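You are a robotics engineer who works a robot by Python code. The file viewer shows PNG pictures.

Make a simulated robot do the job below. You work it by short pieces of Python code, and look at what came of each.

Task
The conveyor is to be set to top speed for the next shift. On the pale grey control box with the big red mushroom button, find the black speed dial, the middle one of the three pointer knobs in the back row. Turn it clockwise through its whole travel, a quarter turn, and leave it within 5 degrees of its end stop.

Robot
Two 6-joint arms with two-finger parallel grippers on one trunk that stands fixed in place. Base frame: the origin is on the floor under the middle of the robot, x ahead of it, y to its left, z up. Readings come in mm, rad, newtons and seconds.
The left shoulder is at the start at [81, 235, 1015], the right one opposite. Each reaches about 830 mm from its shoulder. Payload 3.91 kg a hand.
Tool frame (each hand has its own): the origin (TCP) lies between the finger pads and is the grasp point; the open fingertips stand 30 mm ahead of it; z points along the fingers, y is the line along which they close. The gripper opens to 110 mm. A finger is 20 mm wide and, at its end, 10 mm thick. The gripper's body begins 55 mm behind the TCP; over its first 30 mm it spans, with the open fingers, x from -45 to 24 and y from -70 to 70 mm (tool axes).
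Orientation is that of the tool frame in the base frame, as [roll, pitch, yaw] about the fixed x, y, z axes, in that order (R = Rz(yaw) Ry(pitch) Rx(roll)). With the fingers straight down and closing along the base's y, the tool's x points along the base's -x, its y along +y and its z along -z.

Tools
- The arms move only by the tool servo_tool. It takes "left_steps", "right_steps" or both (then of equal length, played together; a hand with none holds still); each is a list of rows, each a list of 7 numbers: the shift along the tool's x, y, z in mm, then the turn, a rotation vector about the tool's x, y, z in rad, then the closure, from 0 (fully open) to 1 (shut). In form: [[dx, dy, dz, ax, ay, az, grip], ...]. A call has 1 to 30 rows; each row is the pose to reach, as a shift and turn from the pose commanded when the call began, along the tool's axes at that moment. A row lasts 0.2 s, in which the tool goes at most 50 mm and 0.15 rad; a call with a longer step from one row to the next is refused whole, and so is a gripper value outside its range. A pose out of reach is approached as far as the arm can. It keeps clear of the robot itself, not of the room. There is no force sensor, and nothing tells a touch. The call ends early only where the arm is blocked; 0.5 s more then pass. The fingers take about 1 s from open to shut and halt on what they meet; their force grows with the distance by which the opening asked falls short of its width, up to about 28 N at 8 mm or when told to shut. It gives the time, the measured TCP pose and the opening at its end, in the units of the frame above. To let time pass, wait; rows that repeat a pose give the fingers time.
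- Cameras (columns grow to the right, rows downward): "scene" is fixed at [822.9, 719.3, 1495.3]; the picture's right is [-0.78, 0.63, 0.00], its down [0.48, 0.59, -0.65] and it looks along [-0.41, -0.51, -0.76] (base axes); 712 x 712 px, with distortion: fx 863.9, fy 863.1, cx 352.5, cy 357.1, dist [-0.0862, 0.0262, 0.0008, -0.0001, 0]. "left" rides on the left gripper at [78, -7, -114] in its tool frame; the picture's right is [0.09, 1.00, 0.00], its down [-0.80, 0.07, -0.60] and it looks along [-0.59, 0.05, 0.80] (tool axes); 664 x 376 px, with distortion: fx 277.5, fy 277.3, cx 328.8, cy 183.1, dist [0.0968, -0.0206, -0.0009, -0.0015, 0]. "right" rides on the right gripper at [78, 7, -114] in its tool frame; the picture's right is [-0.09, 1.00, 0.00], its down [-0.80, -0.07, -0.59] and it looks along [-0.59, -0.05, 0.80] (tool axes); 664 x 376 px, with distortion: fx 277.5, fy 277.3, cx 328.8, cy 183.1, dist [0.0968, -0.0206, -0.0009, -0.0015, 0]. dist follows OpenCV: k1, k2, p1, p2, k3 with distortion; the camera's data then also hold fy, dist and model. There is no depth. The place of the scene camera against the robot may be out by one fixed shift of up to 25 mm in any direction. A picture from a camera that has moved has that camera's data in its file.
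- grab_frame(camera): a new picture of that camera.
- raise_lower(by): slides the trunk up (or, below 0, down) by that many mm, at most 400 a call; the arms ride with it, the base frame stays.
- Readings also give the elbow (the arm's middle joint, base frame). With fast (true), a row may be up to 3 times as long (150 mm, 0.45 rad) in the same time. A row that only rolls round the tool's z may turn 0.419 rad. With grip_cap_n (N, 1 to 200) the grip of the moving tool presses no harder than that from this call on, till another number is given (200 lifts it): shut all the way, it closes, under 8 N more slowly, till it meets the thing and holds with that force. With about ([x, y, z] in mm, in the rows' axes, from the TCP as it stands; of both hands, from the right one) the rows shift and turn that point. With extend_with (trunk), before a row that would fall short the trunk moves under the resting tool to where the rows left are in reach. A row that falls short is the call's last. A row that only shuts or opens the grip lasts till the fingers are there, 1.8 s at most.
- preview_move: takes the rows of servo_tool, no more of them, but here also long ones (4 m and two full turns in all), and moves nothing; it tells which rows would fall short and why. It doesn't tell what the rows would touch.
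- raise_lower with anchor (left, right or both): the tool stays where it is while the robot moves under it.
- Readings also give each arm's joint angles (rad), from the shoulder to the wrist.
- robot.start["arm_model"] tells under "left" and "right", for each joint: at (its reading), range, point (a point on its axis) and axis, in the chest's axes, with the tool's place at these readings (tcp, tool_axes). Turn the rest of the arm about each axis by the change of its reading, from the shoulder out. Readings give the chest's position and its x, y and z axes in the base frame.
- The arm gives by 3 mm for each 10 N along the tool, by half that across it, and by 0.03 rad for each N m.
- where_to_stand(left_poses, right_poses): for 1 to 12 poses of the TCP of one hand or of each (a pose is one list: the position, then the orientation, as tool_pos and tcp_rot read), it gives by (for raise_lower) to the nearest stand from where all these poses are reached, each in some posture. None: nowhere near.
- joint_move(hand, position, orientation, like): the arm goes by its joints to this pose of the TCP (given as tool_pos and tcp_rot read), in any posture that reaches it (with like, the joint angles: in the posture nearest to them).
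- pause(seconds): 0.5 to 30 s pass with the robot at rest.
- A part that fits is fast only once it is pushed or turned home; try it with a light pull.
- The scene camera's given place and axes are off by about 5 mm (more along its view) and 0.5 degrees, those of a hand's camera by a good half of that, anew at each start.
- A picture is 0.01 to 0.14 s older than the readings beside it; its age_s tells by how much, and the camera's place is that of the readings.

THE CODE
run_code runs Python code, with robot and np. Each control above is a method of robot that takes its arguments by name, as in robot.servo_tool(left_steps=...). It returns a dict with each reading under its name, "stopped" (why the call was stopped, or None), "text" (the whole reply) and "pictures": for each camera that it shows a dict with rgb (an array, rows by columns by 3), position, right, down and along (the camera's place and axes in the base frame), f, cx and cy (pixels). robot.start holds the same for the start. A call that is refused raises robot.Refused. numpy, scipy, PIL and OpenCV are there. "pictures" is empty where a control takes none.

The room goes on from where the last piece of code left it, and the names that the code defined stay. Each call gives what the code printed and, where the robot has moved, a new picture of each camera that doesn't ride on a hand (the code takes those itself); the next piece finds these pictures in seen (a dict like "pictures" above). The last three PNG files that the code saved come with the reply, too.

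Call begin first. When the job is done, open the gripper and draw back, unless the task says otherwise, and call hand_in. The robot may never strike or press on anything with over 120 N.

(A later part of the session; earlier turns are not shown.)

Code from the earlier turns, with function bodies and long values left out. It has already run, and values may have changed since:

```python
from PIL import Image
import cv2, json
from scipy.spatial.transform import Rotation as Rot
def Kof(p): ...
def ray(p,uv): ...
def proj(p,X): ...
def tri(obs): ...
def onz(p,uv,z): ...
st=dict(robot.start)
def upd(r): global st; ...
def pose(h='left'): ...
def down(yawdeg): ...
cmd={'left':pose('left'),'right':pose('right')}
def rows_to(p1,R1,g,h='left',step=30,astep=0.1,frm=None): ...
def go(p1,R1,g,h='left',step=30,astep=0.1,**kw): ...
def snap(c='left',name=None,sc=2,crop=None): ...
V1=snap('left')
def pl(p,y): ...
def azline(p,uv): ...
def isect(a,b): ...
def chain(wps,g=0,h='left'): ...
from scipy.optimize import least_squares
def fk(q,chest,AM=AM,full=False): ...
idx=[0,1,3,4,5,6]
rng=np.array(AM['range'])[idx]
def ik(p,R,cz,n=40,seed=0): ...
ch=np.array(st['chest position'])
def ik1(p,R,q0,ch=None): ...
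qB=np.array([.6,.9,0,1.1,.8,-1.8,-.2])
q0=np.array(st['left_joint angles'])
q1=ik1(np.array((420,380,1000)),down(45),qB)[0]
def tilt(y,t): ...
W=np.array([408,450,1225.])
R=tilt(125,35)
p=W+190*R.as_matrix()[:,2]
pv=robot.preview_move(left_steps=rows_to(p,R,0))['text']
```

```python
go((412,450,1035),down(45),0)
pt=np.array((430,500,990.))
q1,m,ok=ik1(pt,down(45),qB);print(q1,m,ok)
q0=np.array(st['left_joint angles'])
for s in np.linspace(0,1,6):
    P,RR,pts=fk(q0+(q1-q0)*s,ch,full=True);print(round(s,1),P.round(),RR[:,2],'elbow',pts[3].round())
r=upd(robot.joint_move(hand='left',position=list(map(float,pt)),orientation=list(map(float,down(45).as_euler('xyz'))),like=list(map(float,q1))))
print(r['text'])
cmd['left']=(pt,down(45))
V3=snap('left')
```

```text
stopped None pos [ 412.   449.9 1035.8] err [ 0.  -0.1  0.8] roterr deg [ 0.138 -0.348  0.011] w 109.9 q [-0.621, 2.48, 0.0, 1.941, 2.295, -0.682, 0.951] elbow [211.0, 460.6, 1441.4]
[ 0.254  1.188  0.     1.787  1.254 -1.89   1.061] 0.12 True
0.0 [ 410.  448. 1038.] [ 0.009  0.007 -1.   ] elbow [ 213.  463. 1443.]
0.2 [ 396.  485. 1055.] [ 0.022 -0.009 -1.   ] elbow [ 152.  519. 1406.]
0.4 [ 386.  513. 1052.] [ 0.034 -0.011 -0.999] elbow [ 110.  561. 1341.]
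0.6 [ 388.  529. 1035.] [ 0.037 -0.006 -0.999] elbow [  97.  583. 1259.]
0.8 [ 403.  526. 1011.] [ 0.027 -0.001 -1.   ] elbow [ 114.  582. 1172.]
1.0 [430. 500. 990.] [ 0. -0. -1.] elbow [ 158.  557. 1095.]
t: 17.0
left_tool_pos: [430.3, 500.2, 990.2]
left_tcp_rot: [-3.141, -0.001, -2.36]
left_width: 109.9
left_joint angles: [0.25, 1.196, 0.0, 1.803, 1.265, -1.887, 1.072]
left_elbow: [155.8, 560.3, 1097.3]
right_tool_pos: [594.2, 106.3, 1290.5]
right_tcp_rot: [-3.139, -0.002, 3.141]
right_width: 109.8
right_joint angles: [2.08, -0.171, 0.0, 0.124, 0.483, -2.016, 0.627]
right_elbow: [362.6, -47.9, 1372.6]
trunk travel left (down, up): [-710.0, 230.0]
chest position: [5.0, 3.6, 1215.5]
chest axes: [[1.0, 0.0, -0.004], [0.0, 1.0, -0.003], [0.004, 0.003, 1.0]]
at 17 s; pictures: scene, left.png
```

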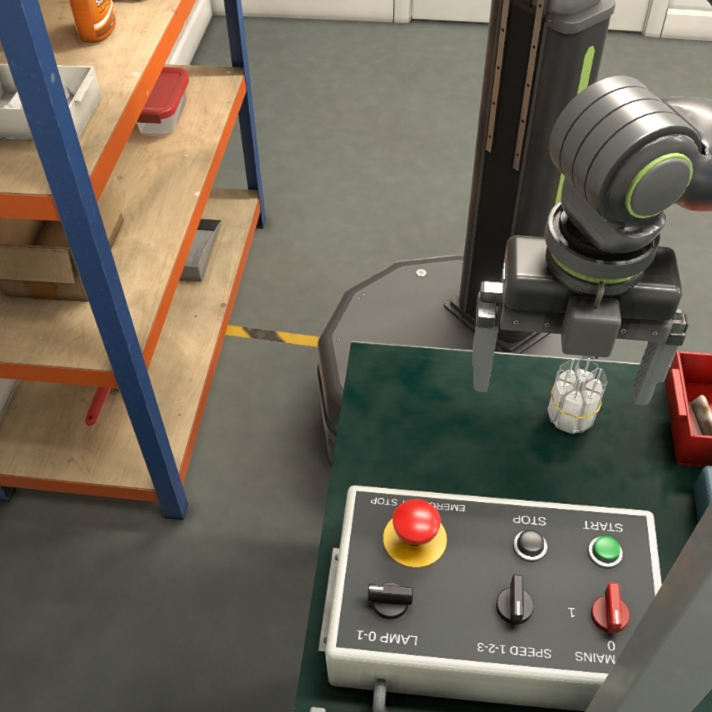

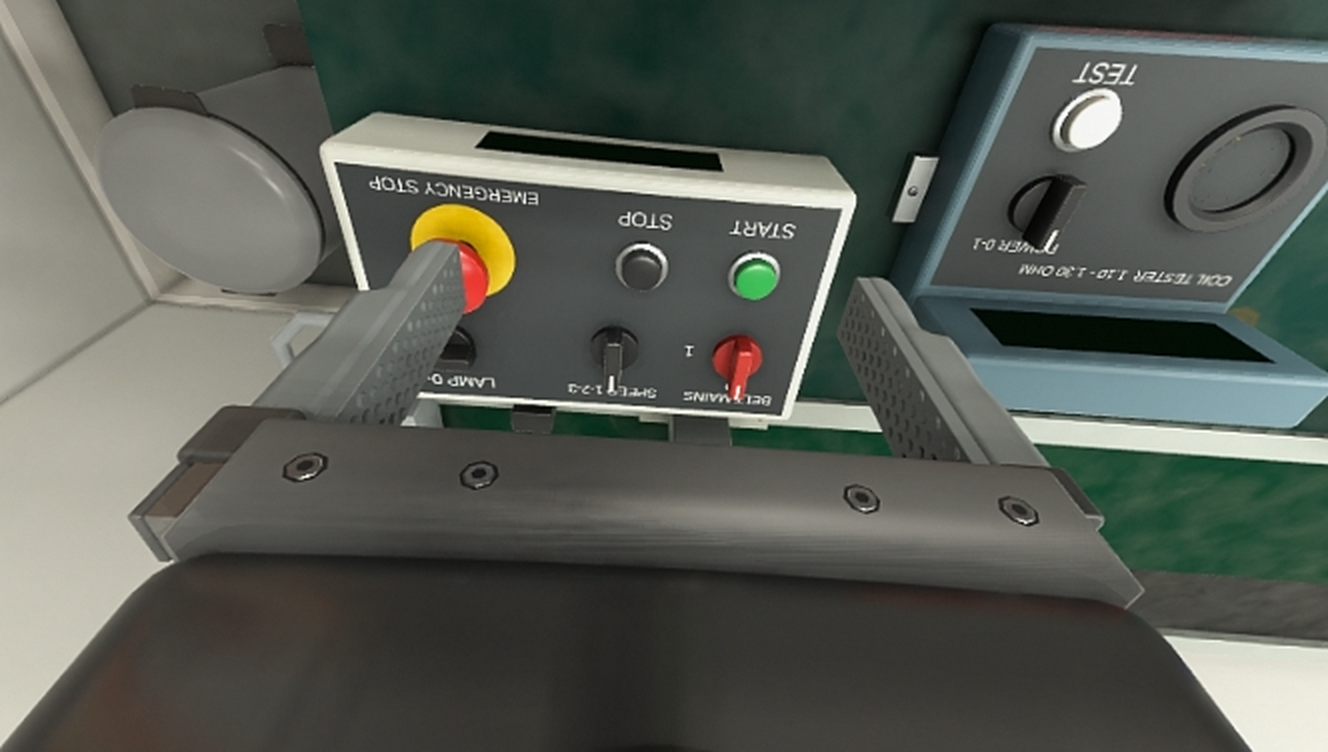

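```python
views={}
def view(n,p,y,g=0):
    go(p,down(y),g); upd(robot.pause(seconds=0.5)); v=snap('left',n); v['tool']=pose(); views[n]=v
view('A',(485,530,915),45)
view('C',(530,505,915),90)
view('B',(470,550,915),0)
```

```text
stopped None pos [485.5 531.  915.1] err [0.5 1.  0.1] roterr deg [-0.146 -0.064 -0.333] w 109.9 q [0.361, 0.953, 0.0, 1.471, 0.941, -1.859, 0.787] elbow [202.1, 514.8, 1037.9]
stopped None pos [529.7 503.9 917.3] err [-0.3 -1.1  2.3] roterr deg [-0.115  0.206  0.045] w 109.9 q [0.506, 0.824, 0.0, 1.37, 0.791, -1.923, 1.545] elbow [247.9, 481.2, 1026.4]
stopped None pos [469.6 550.2 914.6] err [-0.4  0.2 -0.4] roterr deg [-0.206 -0.114 -0.378] w 109.9 q [0.311, 1.016, 0.0, 1.468, 1.004, -1.813, -0.016] elbow [185.3, 525.5, 1049.0]
at 27 s; pictures: scene, A.png, C.png, B.png
```

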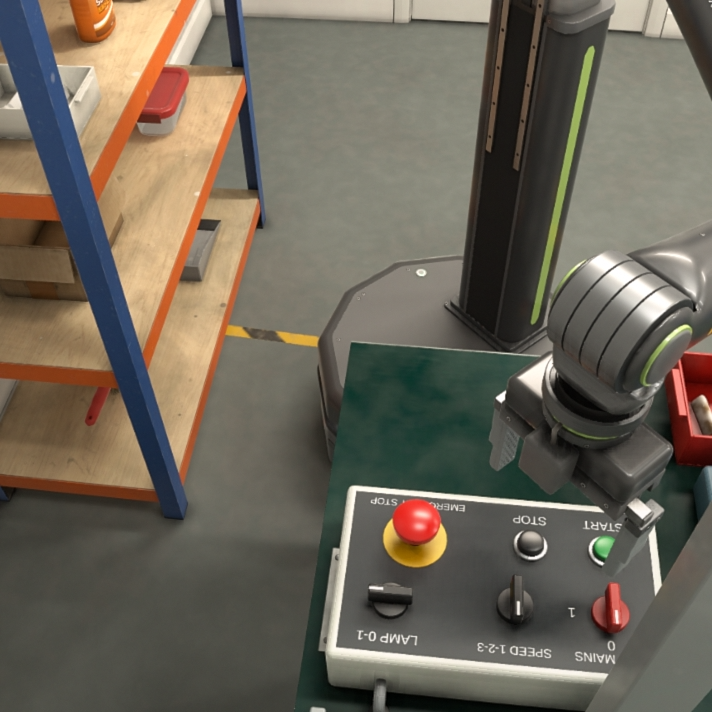

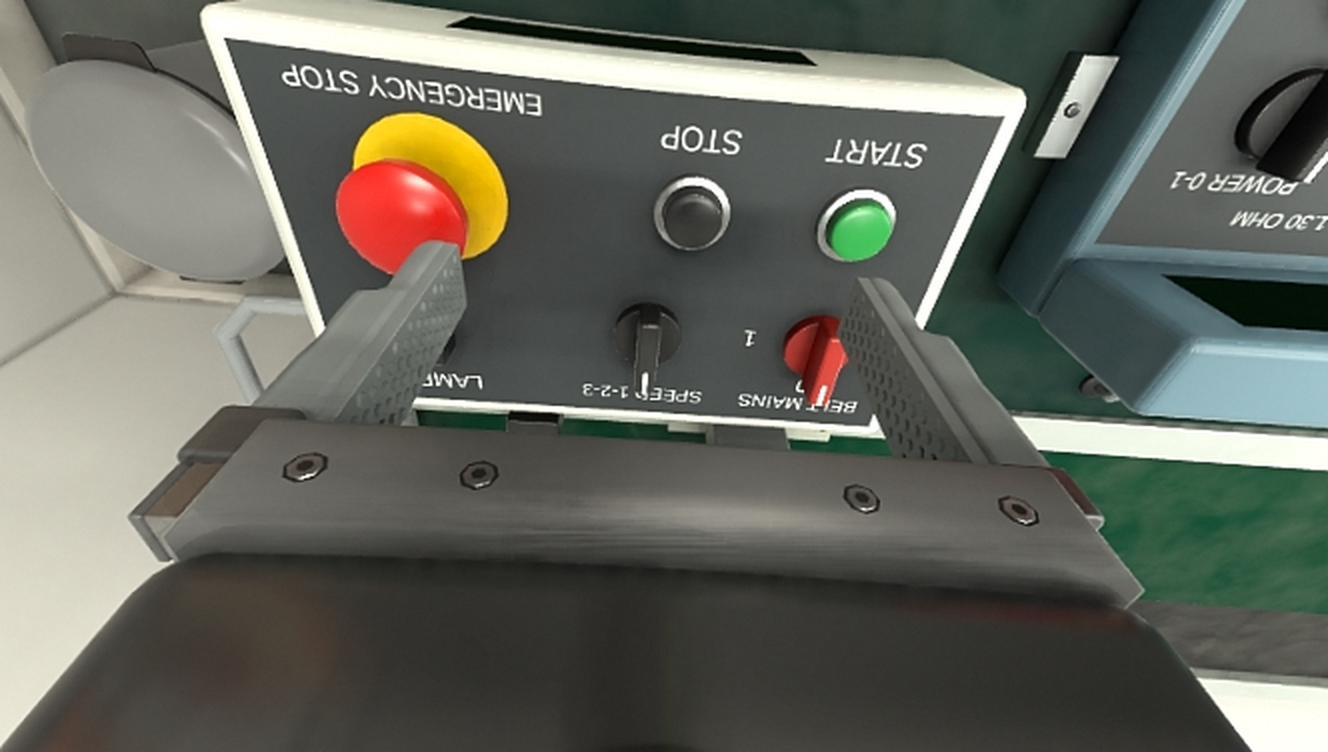

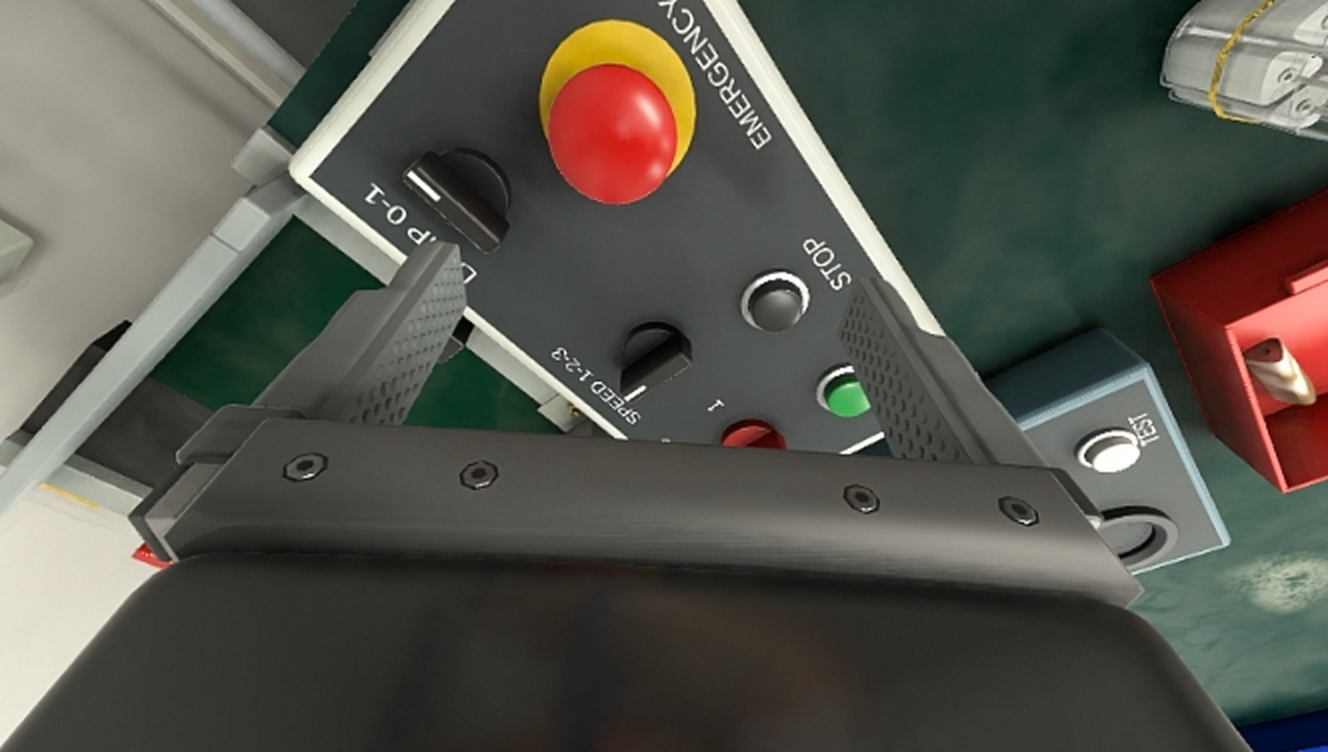

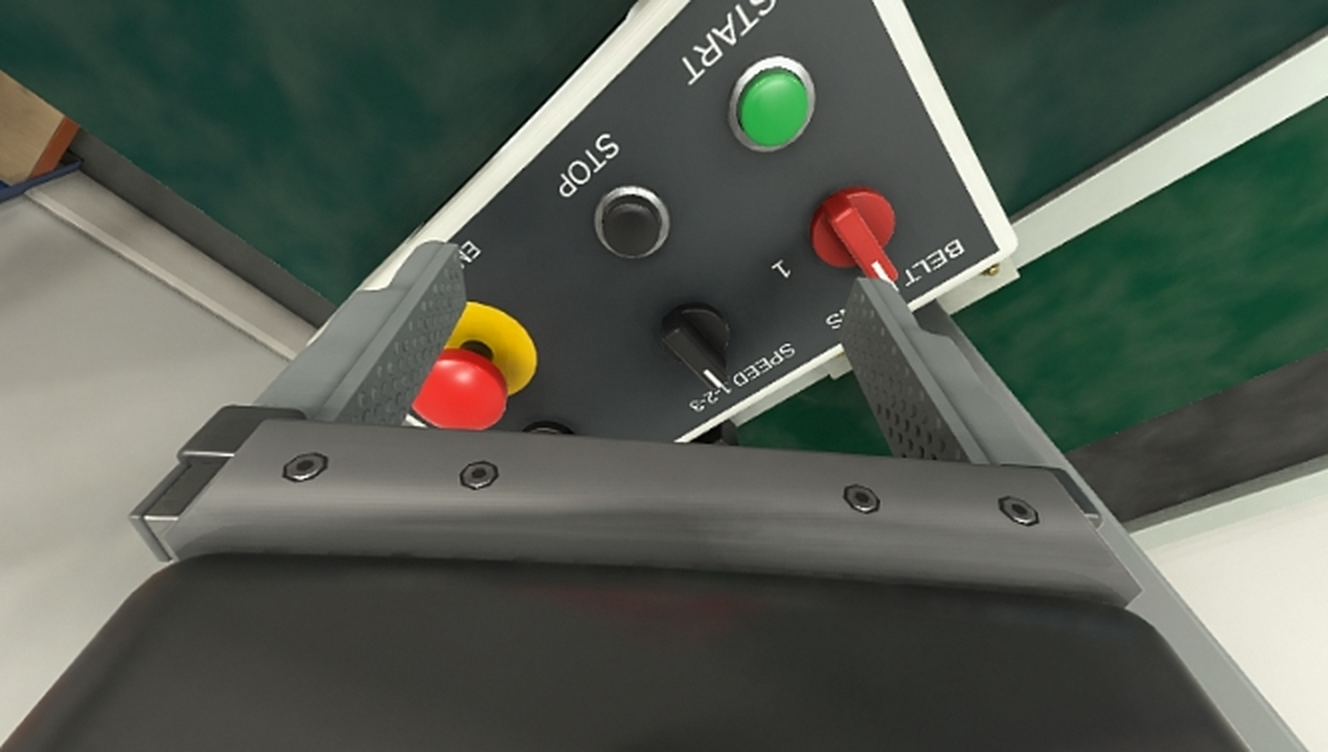

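```python
A,B,C=views['A'],views['B'],views['C']
print('post right corner',isect(azline(A,(393.5,220)),azline(B,(600,294))), isect(azline(V3,(365,216)),azline(B,(600,294))))
print('post base',tri([(A,(393,217)),(B,(477,157))]))
for z in [780,800,820]: print(z,onz(A,(353.5,215),z),onz(A,(393,217),z),onz(B,(477,157),z))
print('1',tri([(A,(375,169)),(B,(390.5,135)),(C,(357.5,202.5)),(V3,(344.5,175.5)),(V1,(357.5,184))]))
print('stop ring',tri([(A,(346.5,106.5)),(B,(316,110.5)),(C,(387.5,150.5)),(V3,(321,133))]))
ims=[]
for v,c in [(A,(324,172)),(B,(348,172)),(C,(328,180))]:
    ims.append(np.array(Image.fromarray(v['rgb']).crop((c[0]-32,c[1]-32,c[0]+32,c[1]+32)).resize((640,640),Image.BICUBIC)))
im=np.hstack(ims).astype(float);im=(255*(im/255)**0.6).astype(np.uint8)
Image.fromarray(im).save('a.png')
```

```text
post right corner [531.924 712.114] [536.384 717.509]
post base (array([530.355, 706.9  , 777.521]), [2.0, 2.0])
780 [562.459 669.079 780.   ] [527.697 702.579 780.   ] [530.964 706.979 780.   ]
800 [552.298 653.341 800.   ] [520.325 684.153 800.   ] [519.925 693.945 800.   ]
820 [542.137 637.602 820.   ] [512.952 665.727 820.   ] [508.887 680.911 820.   ]
1 (array([492.686, 602.643, 822.867]), [0.7, 0.2, 0.6, 1.3, 2.0])
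stop ring (array([476.142, 541.317, 824.63 ]), [0.3, 0.4, 0.8, 1.4])
at 27 s; pictures: a.png
```

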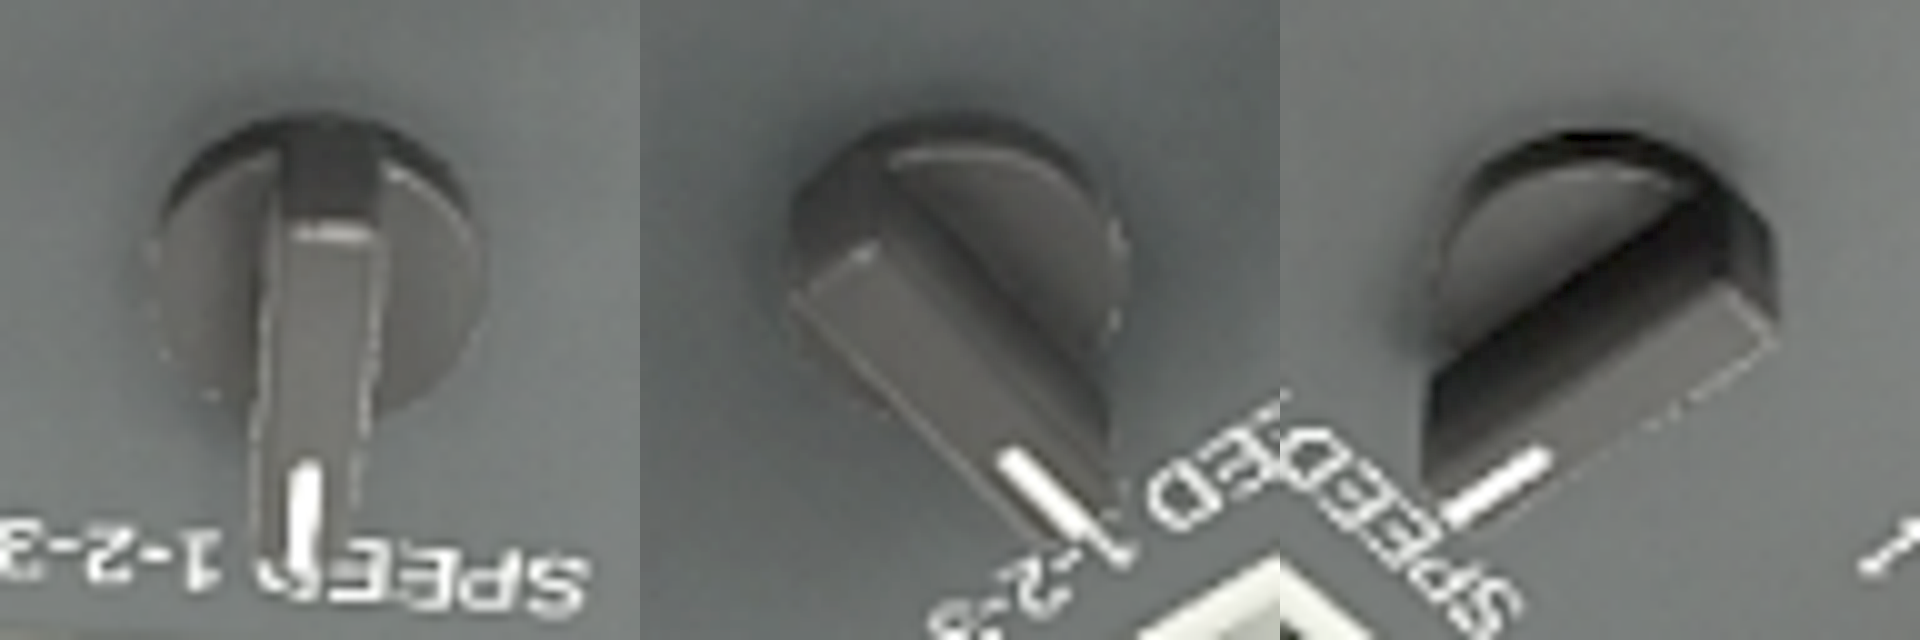

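```python
def cp(v,c,x,y): return (v,(c[0]-32+x/10-.5,c[1]-32+y/10-.5))
cA,cB,cC=(324,172),(348,172),(328,180)
F={'disc':[(317,285),(320,285),(317,290)],'s_in':[(308,462),(365,453),(267,453)],'s_out':[(302,570),(445,535),(167,518)],'hl':[(283,232),(150,297),(448,283)],'hr':[(385,235),(240,240),(498,342)]}
for k,v in F.items(): print(k,tri([cp(A,cA,*v[0]),cp(B,cB,*v[1]),cp(C,cC,*v[2])]))
go((500,540,915),down(0),0)
view('D',(515,545,915),-45)
view('E',(520,560,900),45,0)
```

```text
disc (array([525.265, 571.553, 826.65 ]), [0.5, 0.1, 0.4])
s_in (array([529.004, 575.028, 845.874]), [0.5, 0.3, 0.7])
s_out (array([537.029, 583.093, 845.822]), [0.3, 0.4, 0.7])
hl (array([515.491, 556.312, 845.93 ]), [0.1, 0.6, 0.6])
hr (array([510.465, 562.837, 844.271]), [0.4, 0.5, 0.8])
stopped None pos [500.9 541.1 915.3] err [0.9 1.1 0.3] roterr deg [-0.149  0.057 -0.091] w 109.9 q [0.415, 0.932, 0.0, 1.382, 0.901, -1.855, -0.052] elbow [213.4, 506.3, 1035.4]
stopped None pos [516.8 544.7 916.2] err [ 1.8 -0.3  1.2] roterr deg [-0.105  0.186 -0.298] w 109.9 q [0.475, 0.904, 0.0, 1.306, 0.852, -1.862, -0.885] elbow [233.3, 497.7, 1042.5]
stopped None pos [521.7 560.2 899.3] err [ 1.7  0.2 -0.7] roterr deg [ 0.267 -0.057  0.011] w 109.9 q [0.487, 0.892, 0.0, 1.216, 0.817, -1.808, 0.627] elbow [236.9, 497.0, 1038.4]
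at 35 s; pictures: scene, D.png, E.png
```

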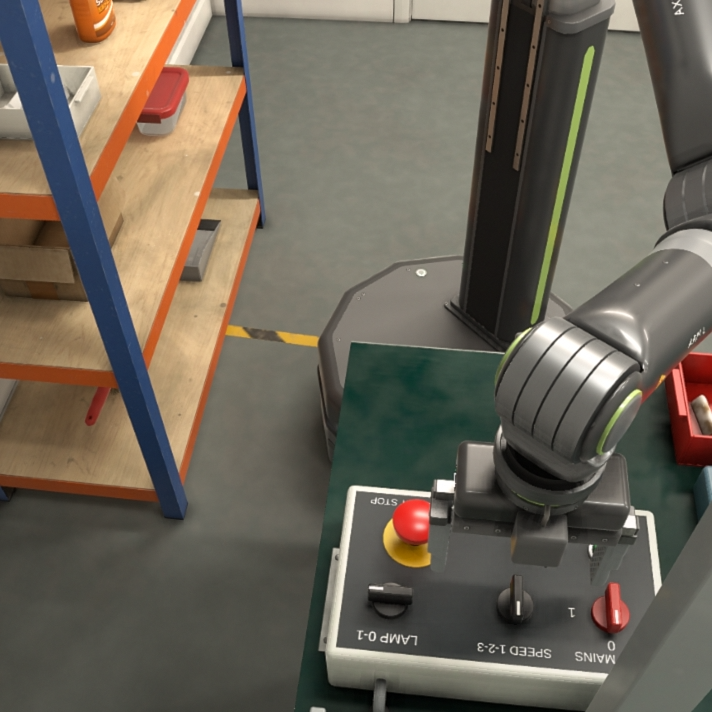

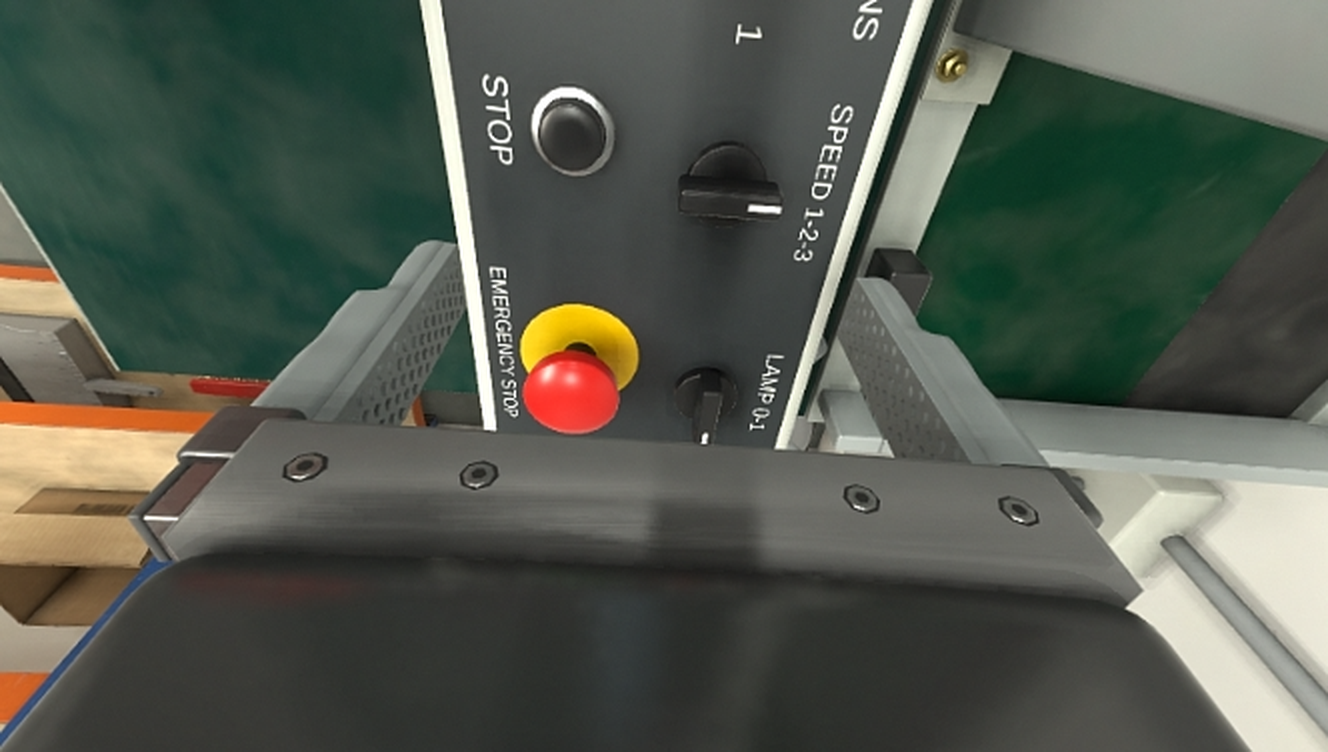

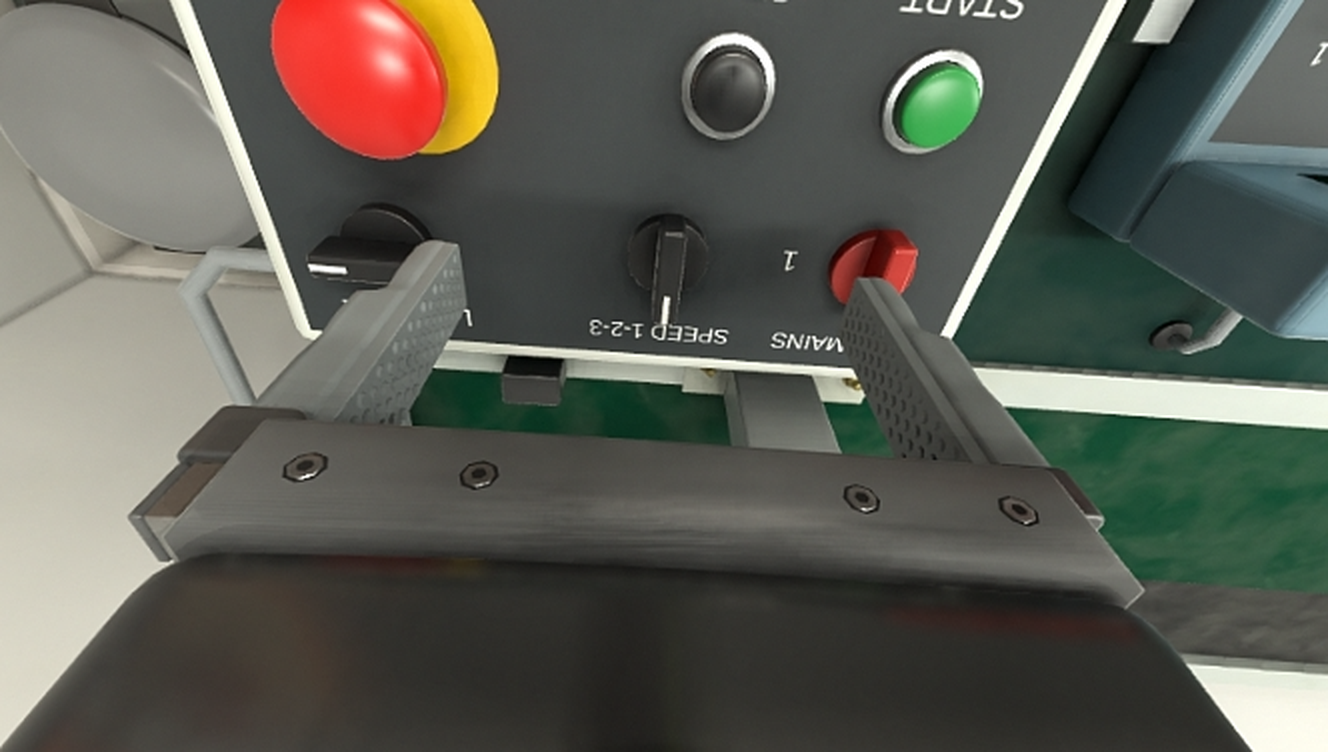

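```python
D,E=views['D'],views['E']
def rect(v,c,z,half=30,res=0.15,ang=45):
    n=int(2*half/res);u=(np.arange(n)-(n-1)/2)*res
    U,Vv=np.meshgrid(u,u)
    a=np.radians(ang);ey=np.array([np.cos(a),np.sin(a)]);ex=np.array([np.sin(a),-np.cos(a)])
    XY=np.array(c[:2])+U[...,None]*ex-Vv[...,None]*ey
    X=np.concatenate([XY,np.full((n,n,1),z)],-1)
    uv=proj(v,X.reshape(-1,3)).reshape(n,n,2).astype(np.float32)
    return cv2.remap(v['rgb'],uv[...,0],uv[...,1],cv2.INTER_CUBIC),X
def gam(im): return (255*(im/255.)**0.6).astype(np.uint8)
row1=[gam(rect(v,(525,571),846,half=28)[0]) for v in [A,B,C,D,E]]
row2=[gam(rect(v,(525,571),827,half=28)[0]) for v in [A,B,C,D,E]]
im=np.vstack([np.hstack(row1),np.hstack(row2)]);n=row1[0].shape[0]
for i in range(5):
    for j in range(2): cv2.drawMarker(im,(i*n+n//2,j*n+n//2),(255,0,0),cv2.MARKER_CROSS,14,1)
Image.fromarray(im).save('a.png')
```

```text
at 35 s; pictures: a.png
```

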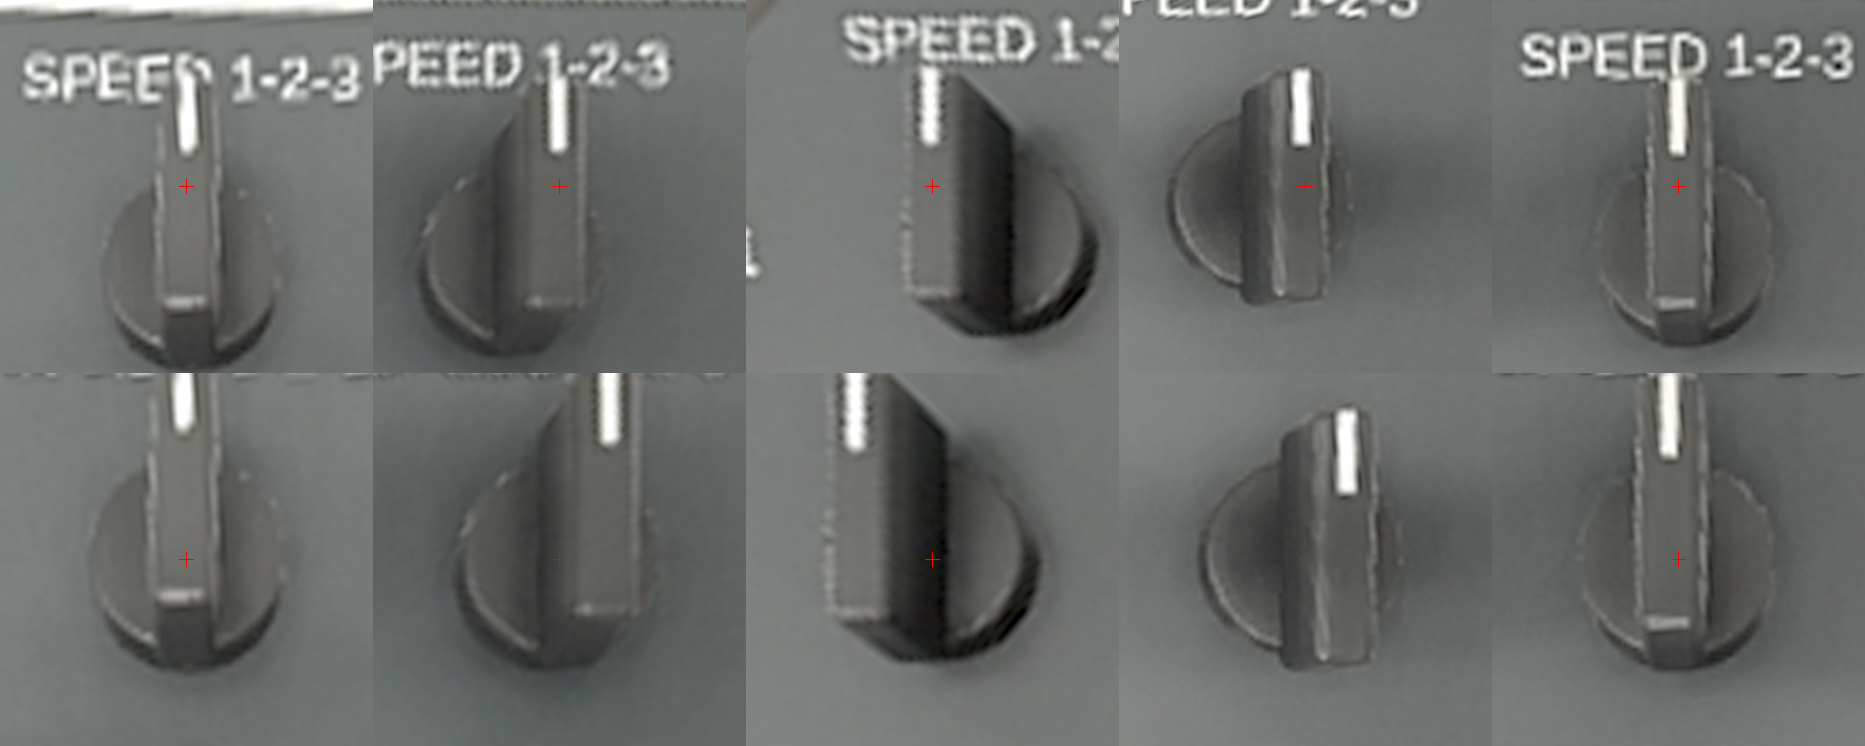

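```python
G=0.70
go((520,560,900),down(45),G)
go((525,571,890),down(45),G,step=10)
upd(robot.pause(seconds=0.7));print(pose()[0],st['left_width'])
def overlay(v,name='a',crop=(230,70,430,230),sc=6,extra=[]):
    p,R=pose();w=st['left_width']/2
    im=np.array(Image.fromarray(gam(v['rgb'])).crop(crop).resize(((crop[2]-crop[0])*sc,(crop[3]-crop[1])*sc),Image.BICUBIC))
    def mk(X,col):
        for uv in proj(v,X): cv2.drawMarker(im,(int((uv[0]+.5-crop[0])*sc),int((uv[1]+.5-crop[1])*sc)),col,cv2.MARKER_CROSS,12,1)
    mk([p+R.apply([x,s*y,30]) for x in(-10,10) for s in(-1,1) for y in (w,w+10)],(255,0,0))
    mk([(525,571,846),(525,571,827)],(0,255,0))
    Image.fromarray(im).save(name+'.png')
H=snap('left');overlay(H)
```

```text
stopped None pos [521.2 560.  899.7] err [ 1.2  0.  -0.3] roterr deg [ 0.024  0.267 -0.161] w 33.3 q [0.489, 0.894, 0.0, 1.215, 0.819, -1.812, 0.621] elbow [236.9, 497.0, 1038.4]
stopped None pos [525.8 570.3 889.2] err [ 0.8 -0.7 -0.8] roterr deg [ 0.024  0.267 -0.161] w 33.3 q [0.511, 0.88, 0.0, 1.134, 0.791, -1.775, 0.571] elbow [243.7, 493.0, 1037.7]
[525.7 570.3 889.2] 33.3
at 38 s; pictures: scene, left.png, a.png
```

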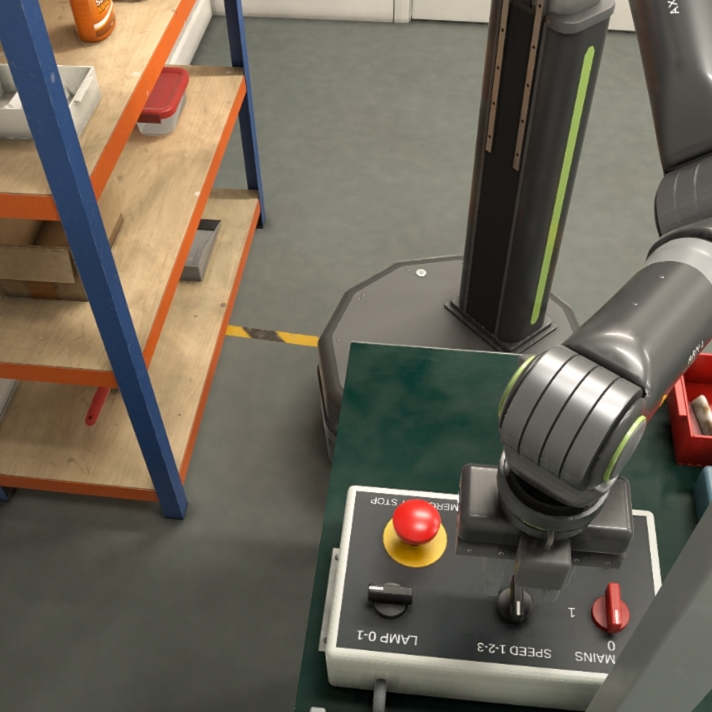

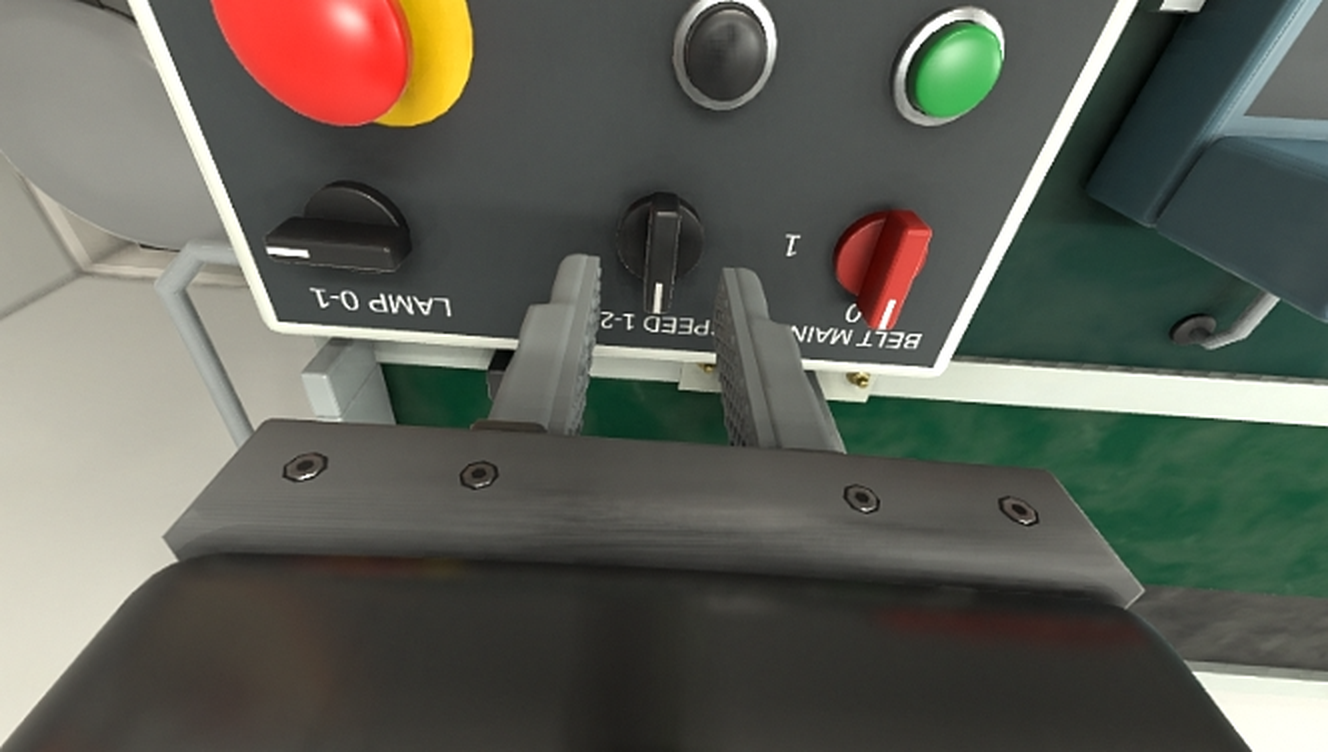

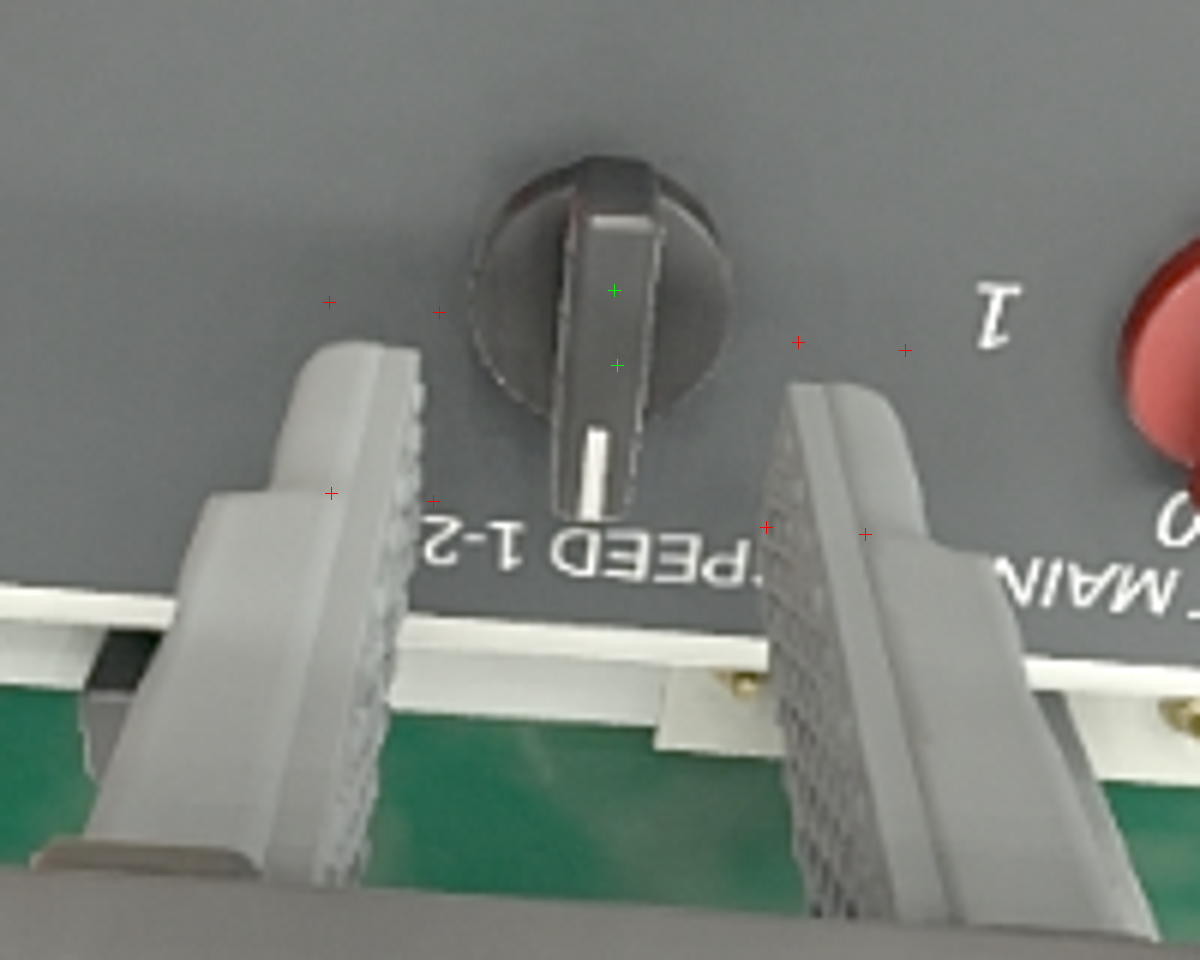

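```python
H['tool']=pose()
Image.fromarray(np.vstack([np.hstack([rect(v,(520,545),823,half=130,res=0.42)[0] for v in vs]) for vs in ([A,B,C],[D,E,H])])).save('a.png')
ims=[np.array(Image.fromarray(gam(v['rgb'])).crop((x-25,110,x+25,180)).resize((500,700),Image.BICUBIC)) for v,x in [(B,228),(E,228),(D,428),(C,428)]]
Image.fromarray(np.hstack(ims)).save('b.png')
p,R=E['tool']
print(proj(E,[p+R.apply([x,s*55,30]) for s in(-1,1) for x in(10,-10)]))
```

```text
[[227.779 119.713]
 [232.459 151.659]
 [424.692 136.062]
 [414.868 165.659]]
at 38 s; pictures: a.png, b.png
```

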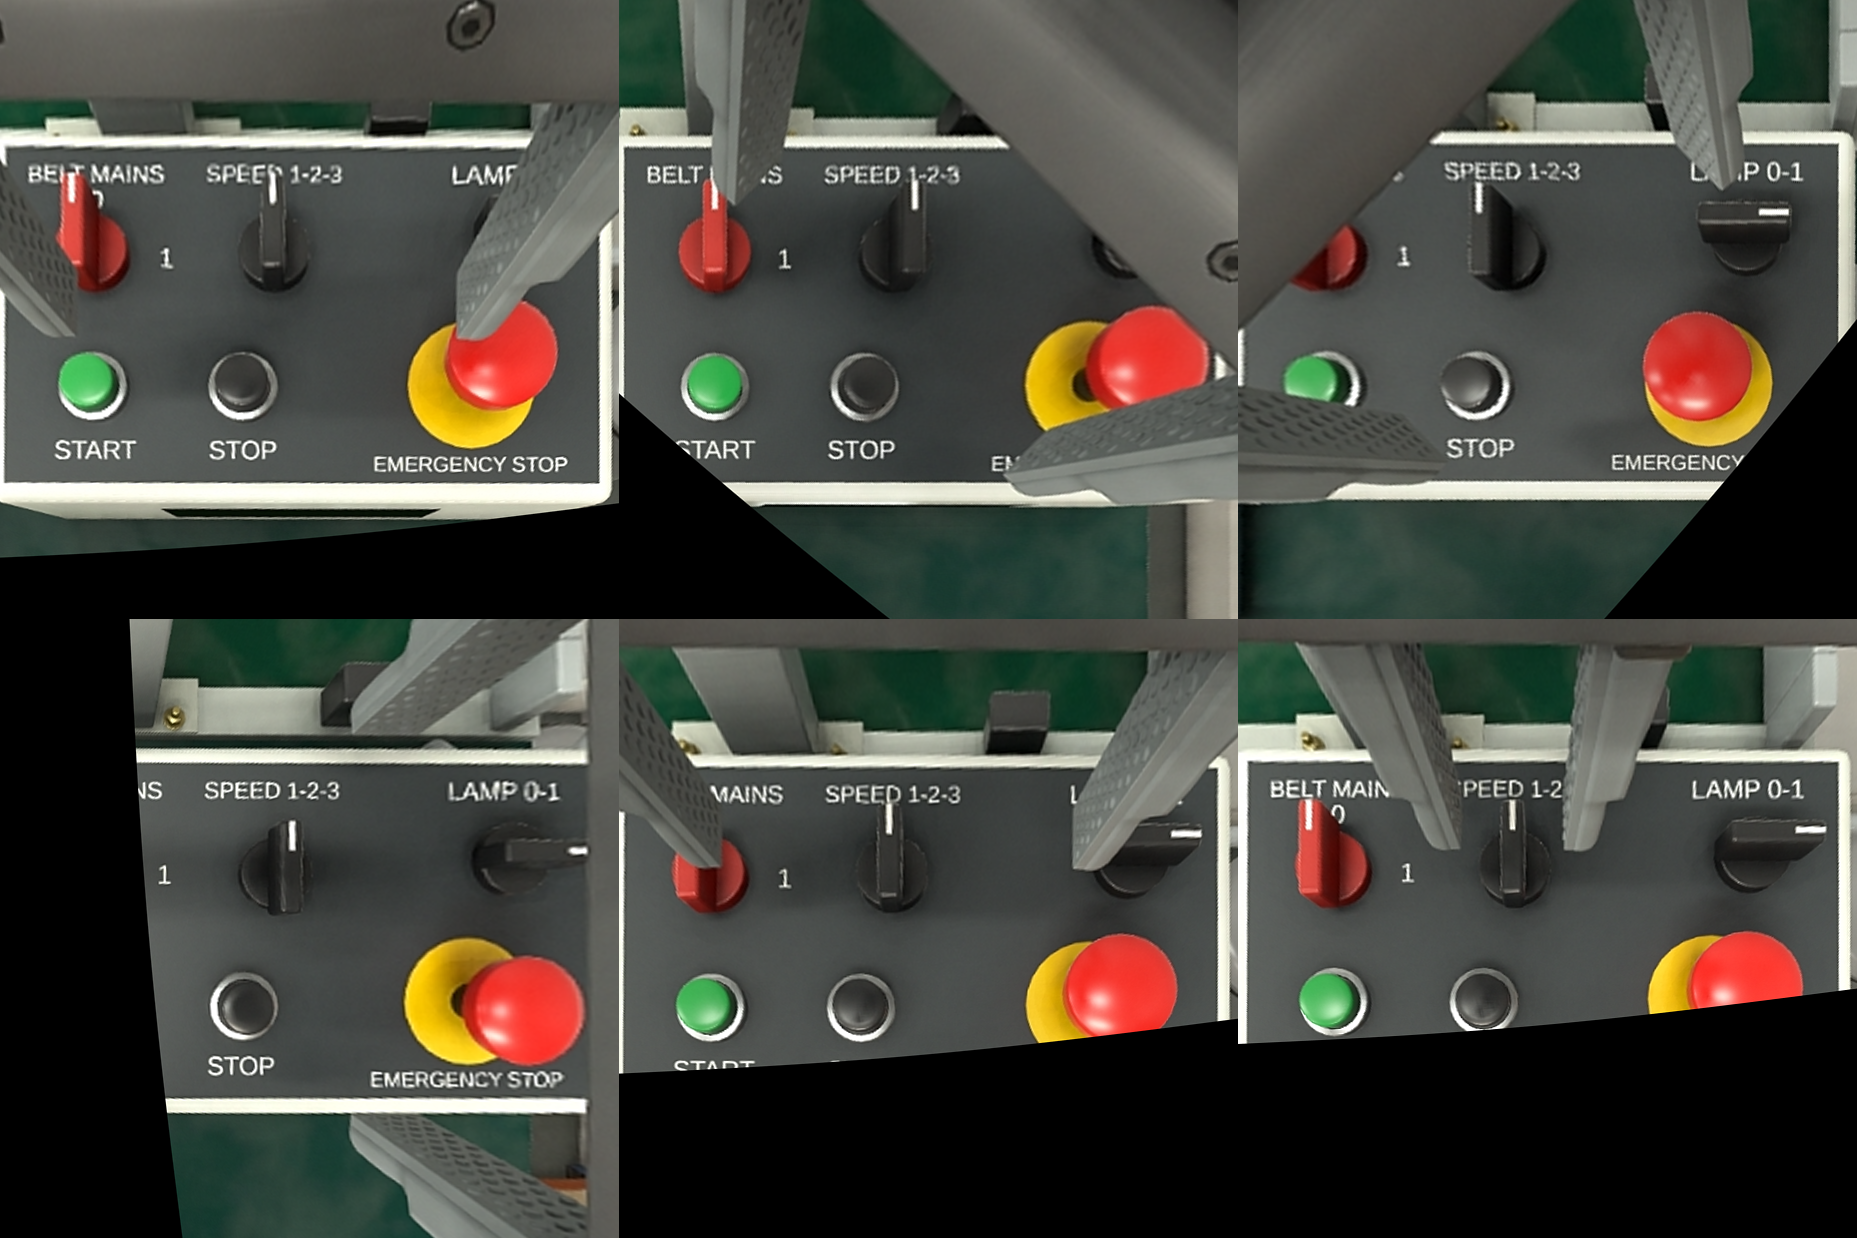

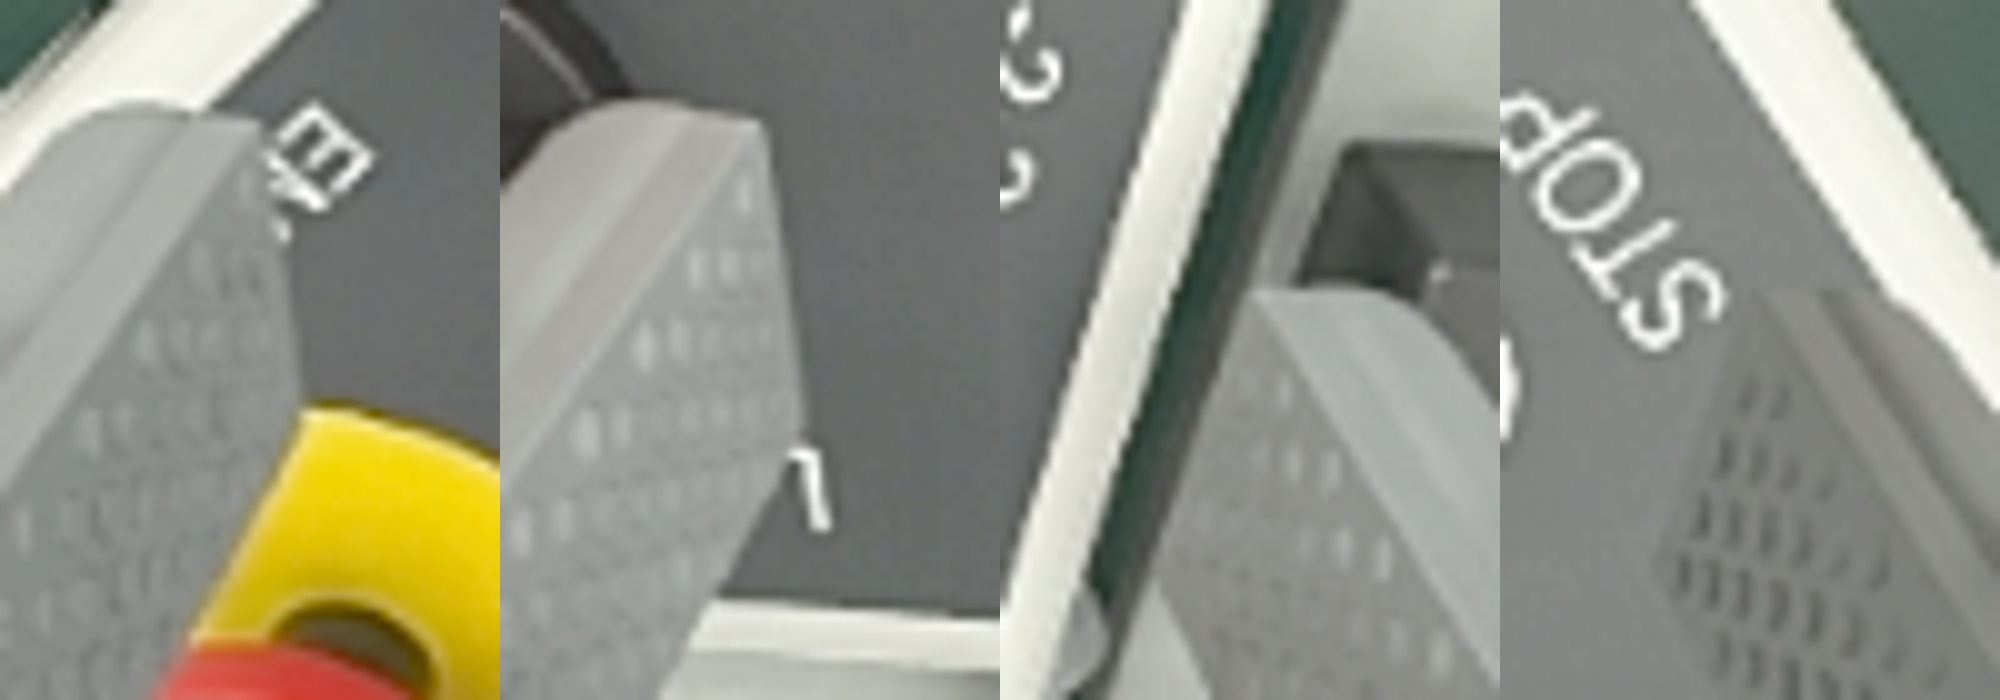

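```python
for n,v in list(views.items())+[('H',H)]:
    p,R=v['tool'];print(n,R.inv().apply(v['position']-p),R.inv().apply(v['along']),R.inv().apply(v['right']))
r=robot.grab_frame(camera='left');print(r['text'])
H2=r['pictures']['left'];p,R=pose();print(R.inv().apply(H2['position']-p),R.inv().apply(H2['along']))
overlay(H2)
```

```text
A [  76.233   -6.52  -114.22 ] [-0.591  0.053  0.805] [ 0.089  0.996 -0.001]
C [  75.836   -7.113 -114.682] [-0.593  0.051  0.804] [0.086 0.996 0.   ]
B [  76.077   -5.56  -114.281] [-0.593  0.053  0.803] [0.091 0.996 0.001]
D [  77.739   -5.18  -113.204] [-0.592  0.054  0.804] [ 0.089  0.996 -0.001]
E [  78.179   -5.343 -114.482] [-0.591  0.05   0.805] [0.087 0.996 0.002]
H [  74.918   -7.933 -113.605] [-0.591  0.052  0.805] [0.088 0.996 0.001]
taken
[  74.918   -7.933 -113.605] [-0.591  0.052  0.805]
at 38 s; pictures: a.png
```

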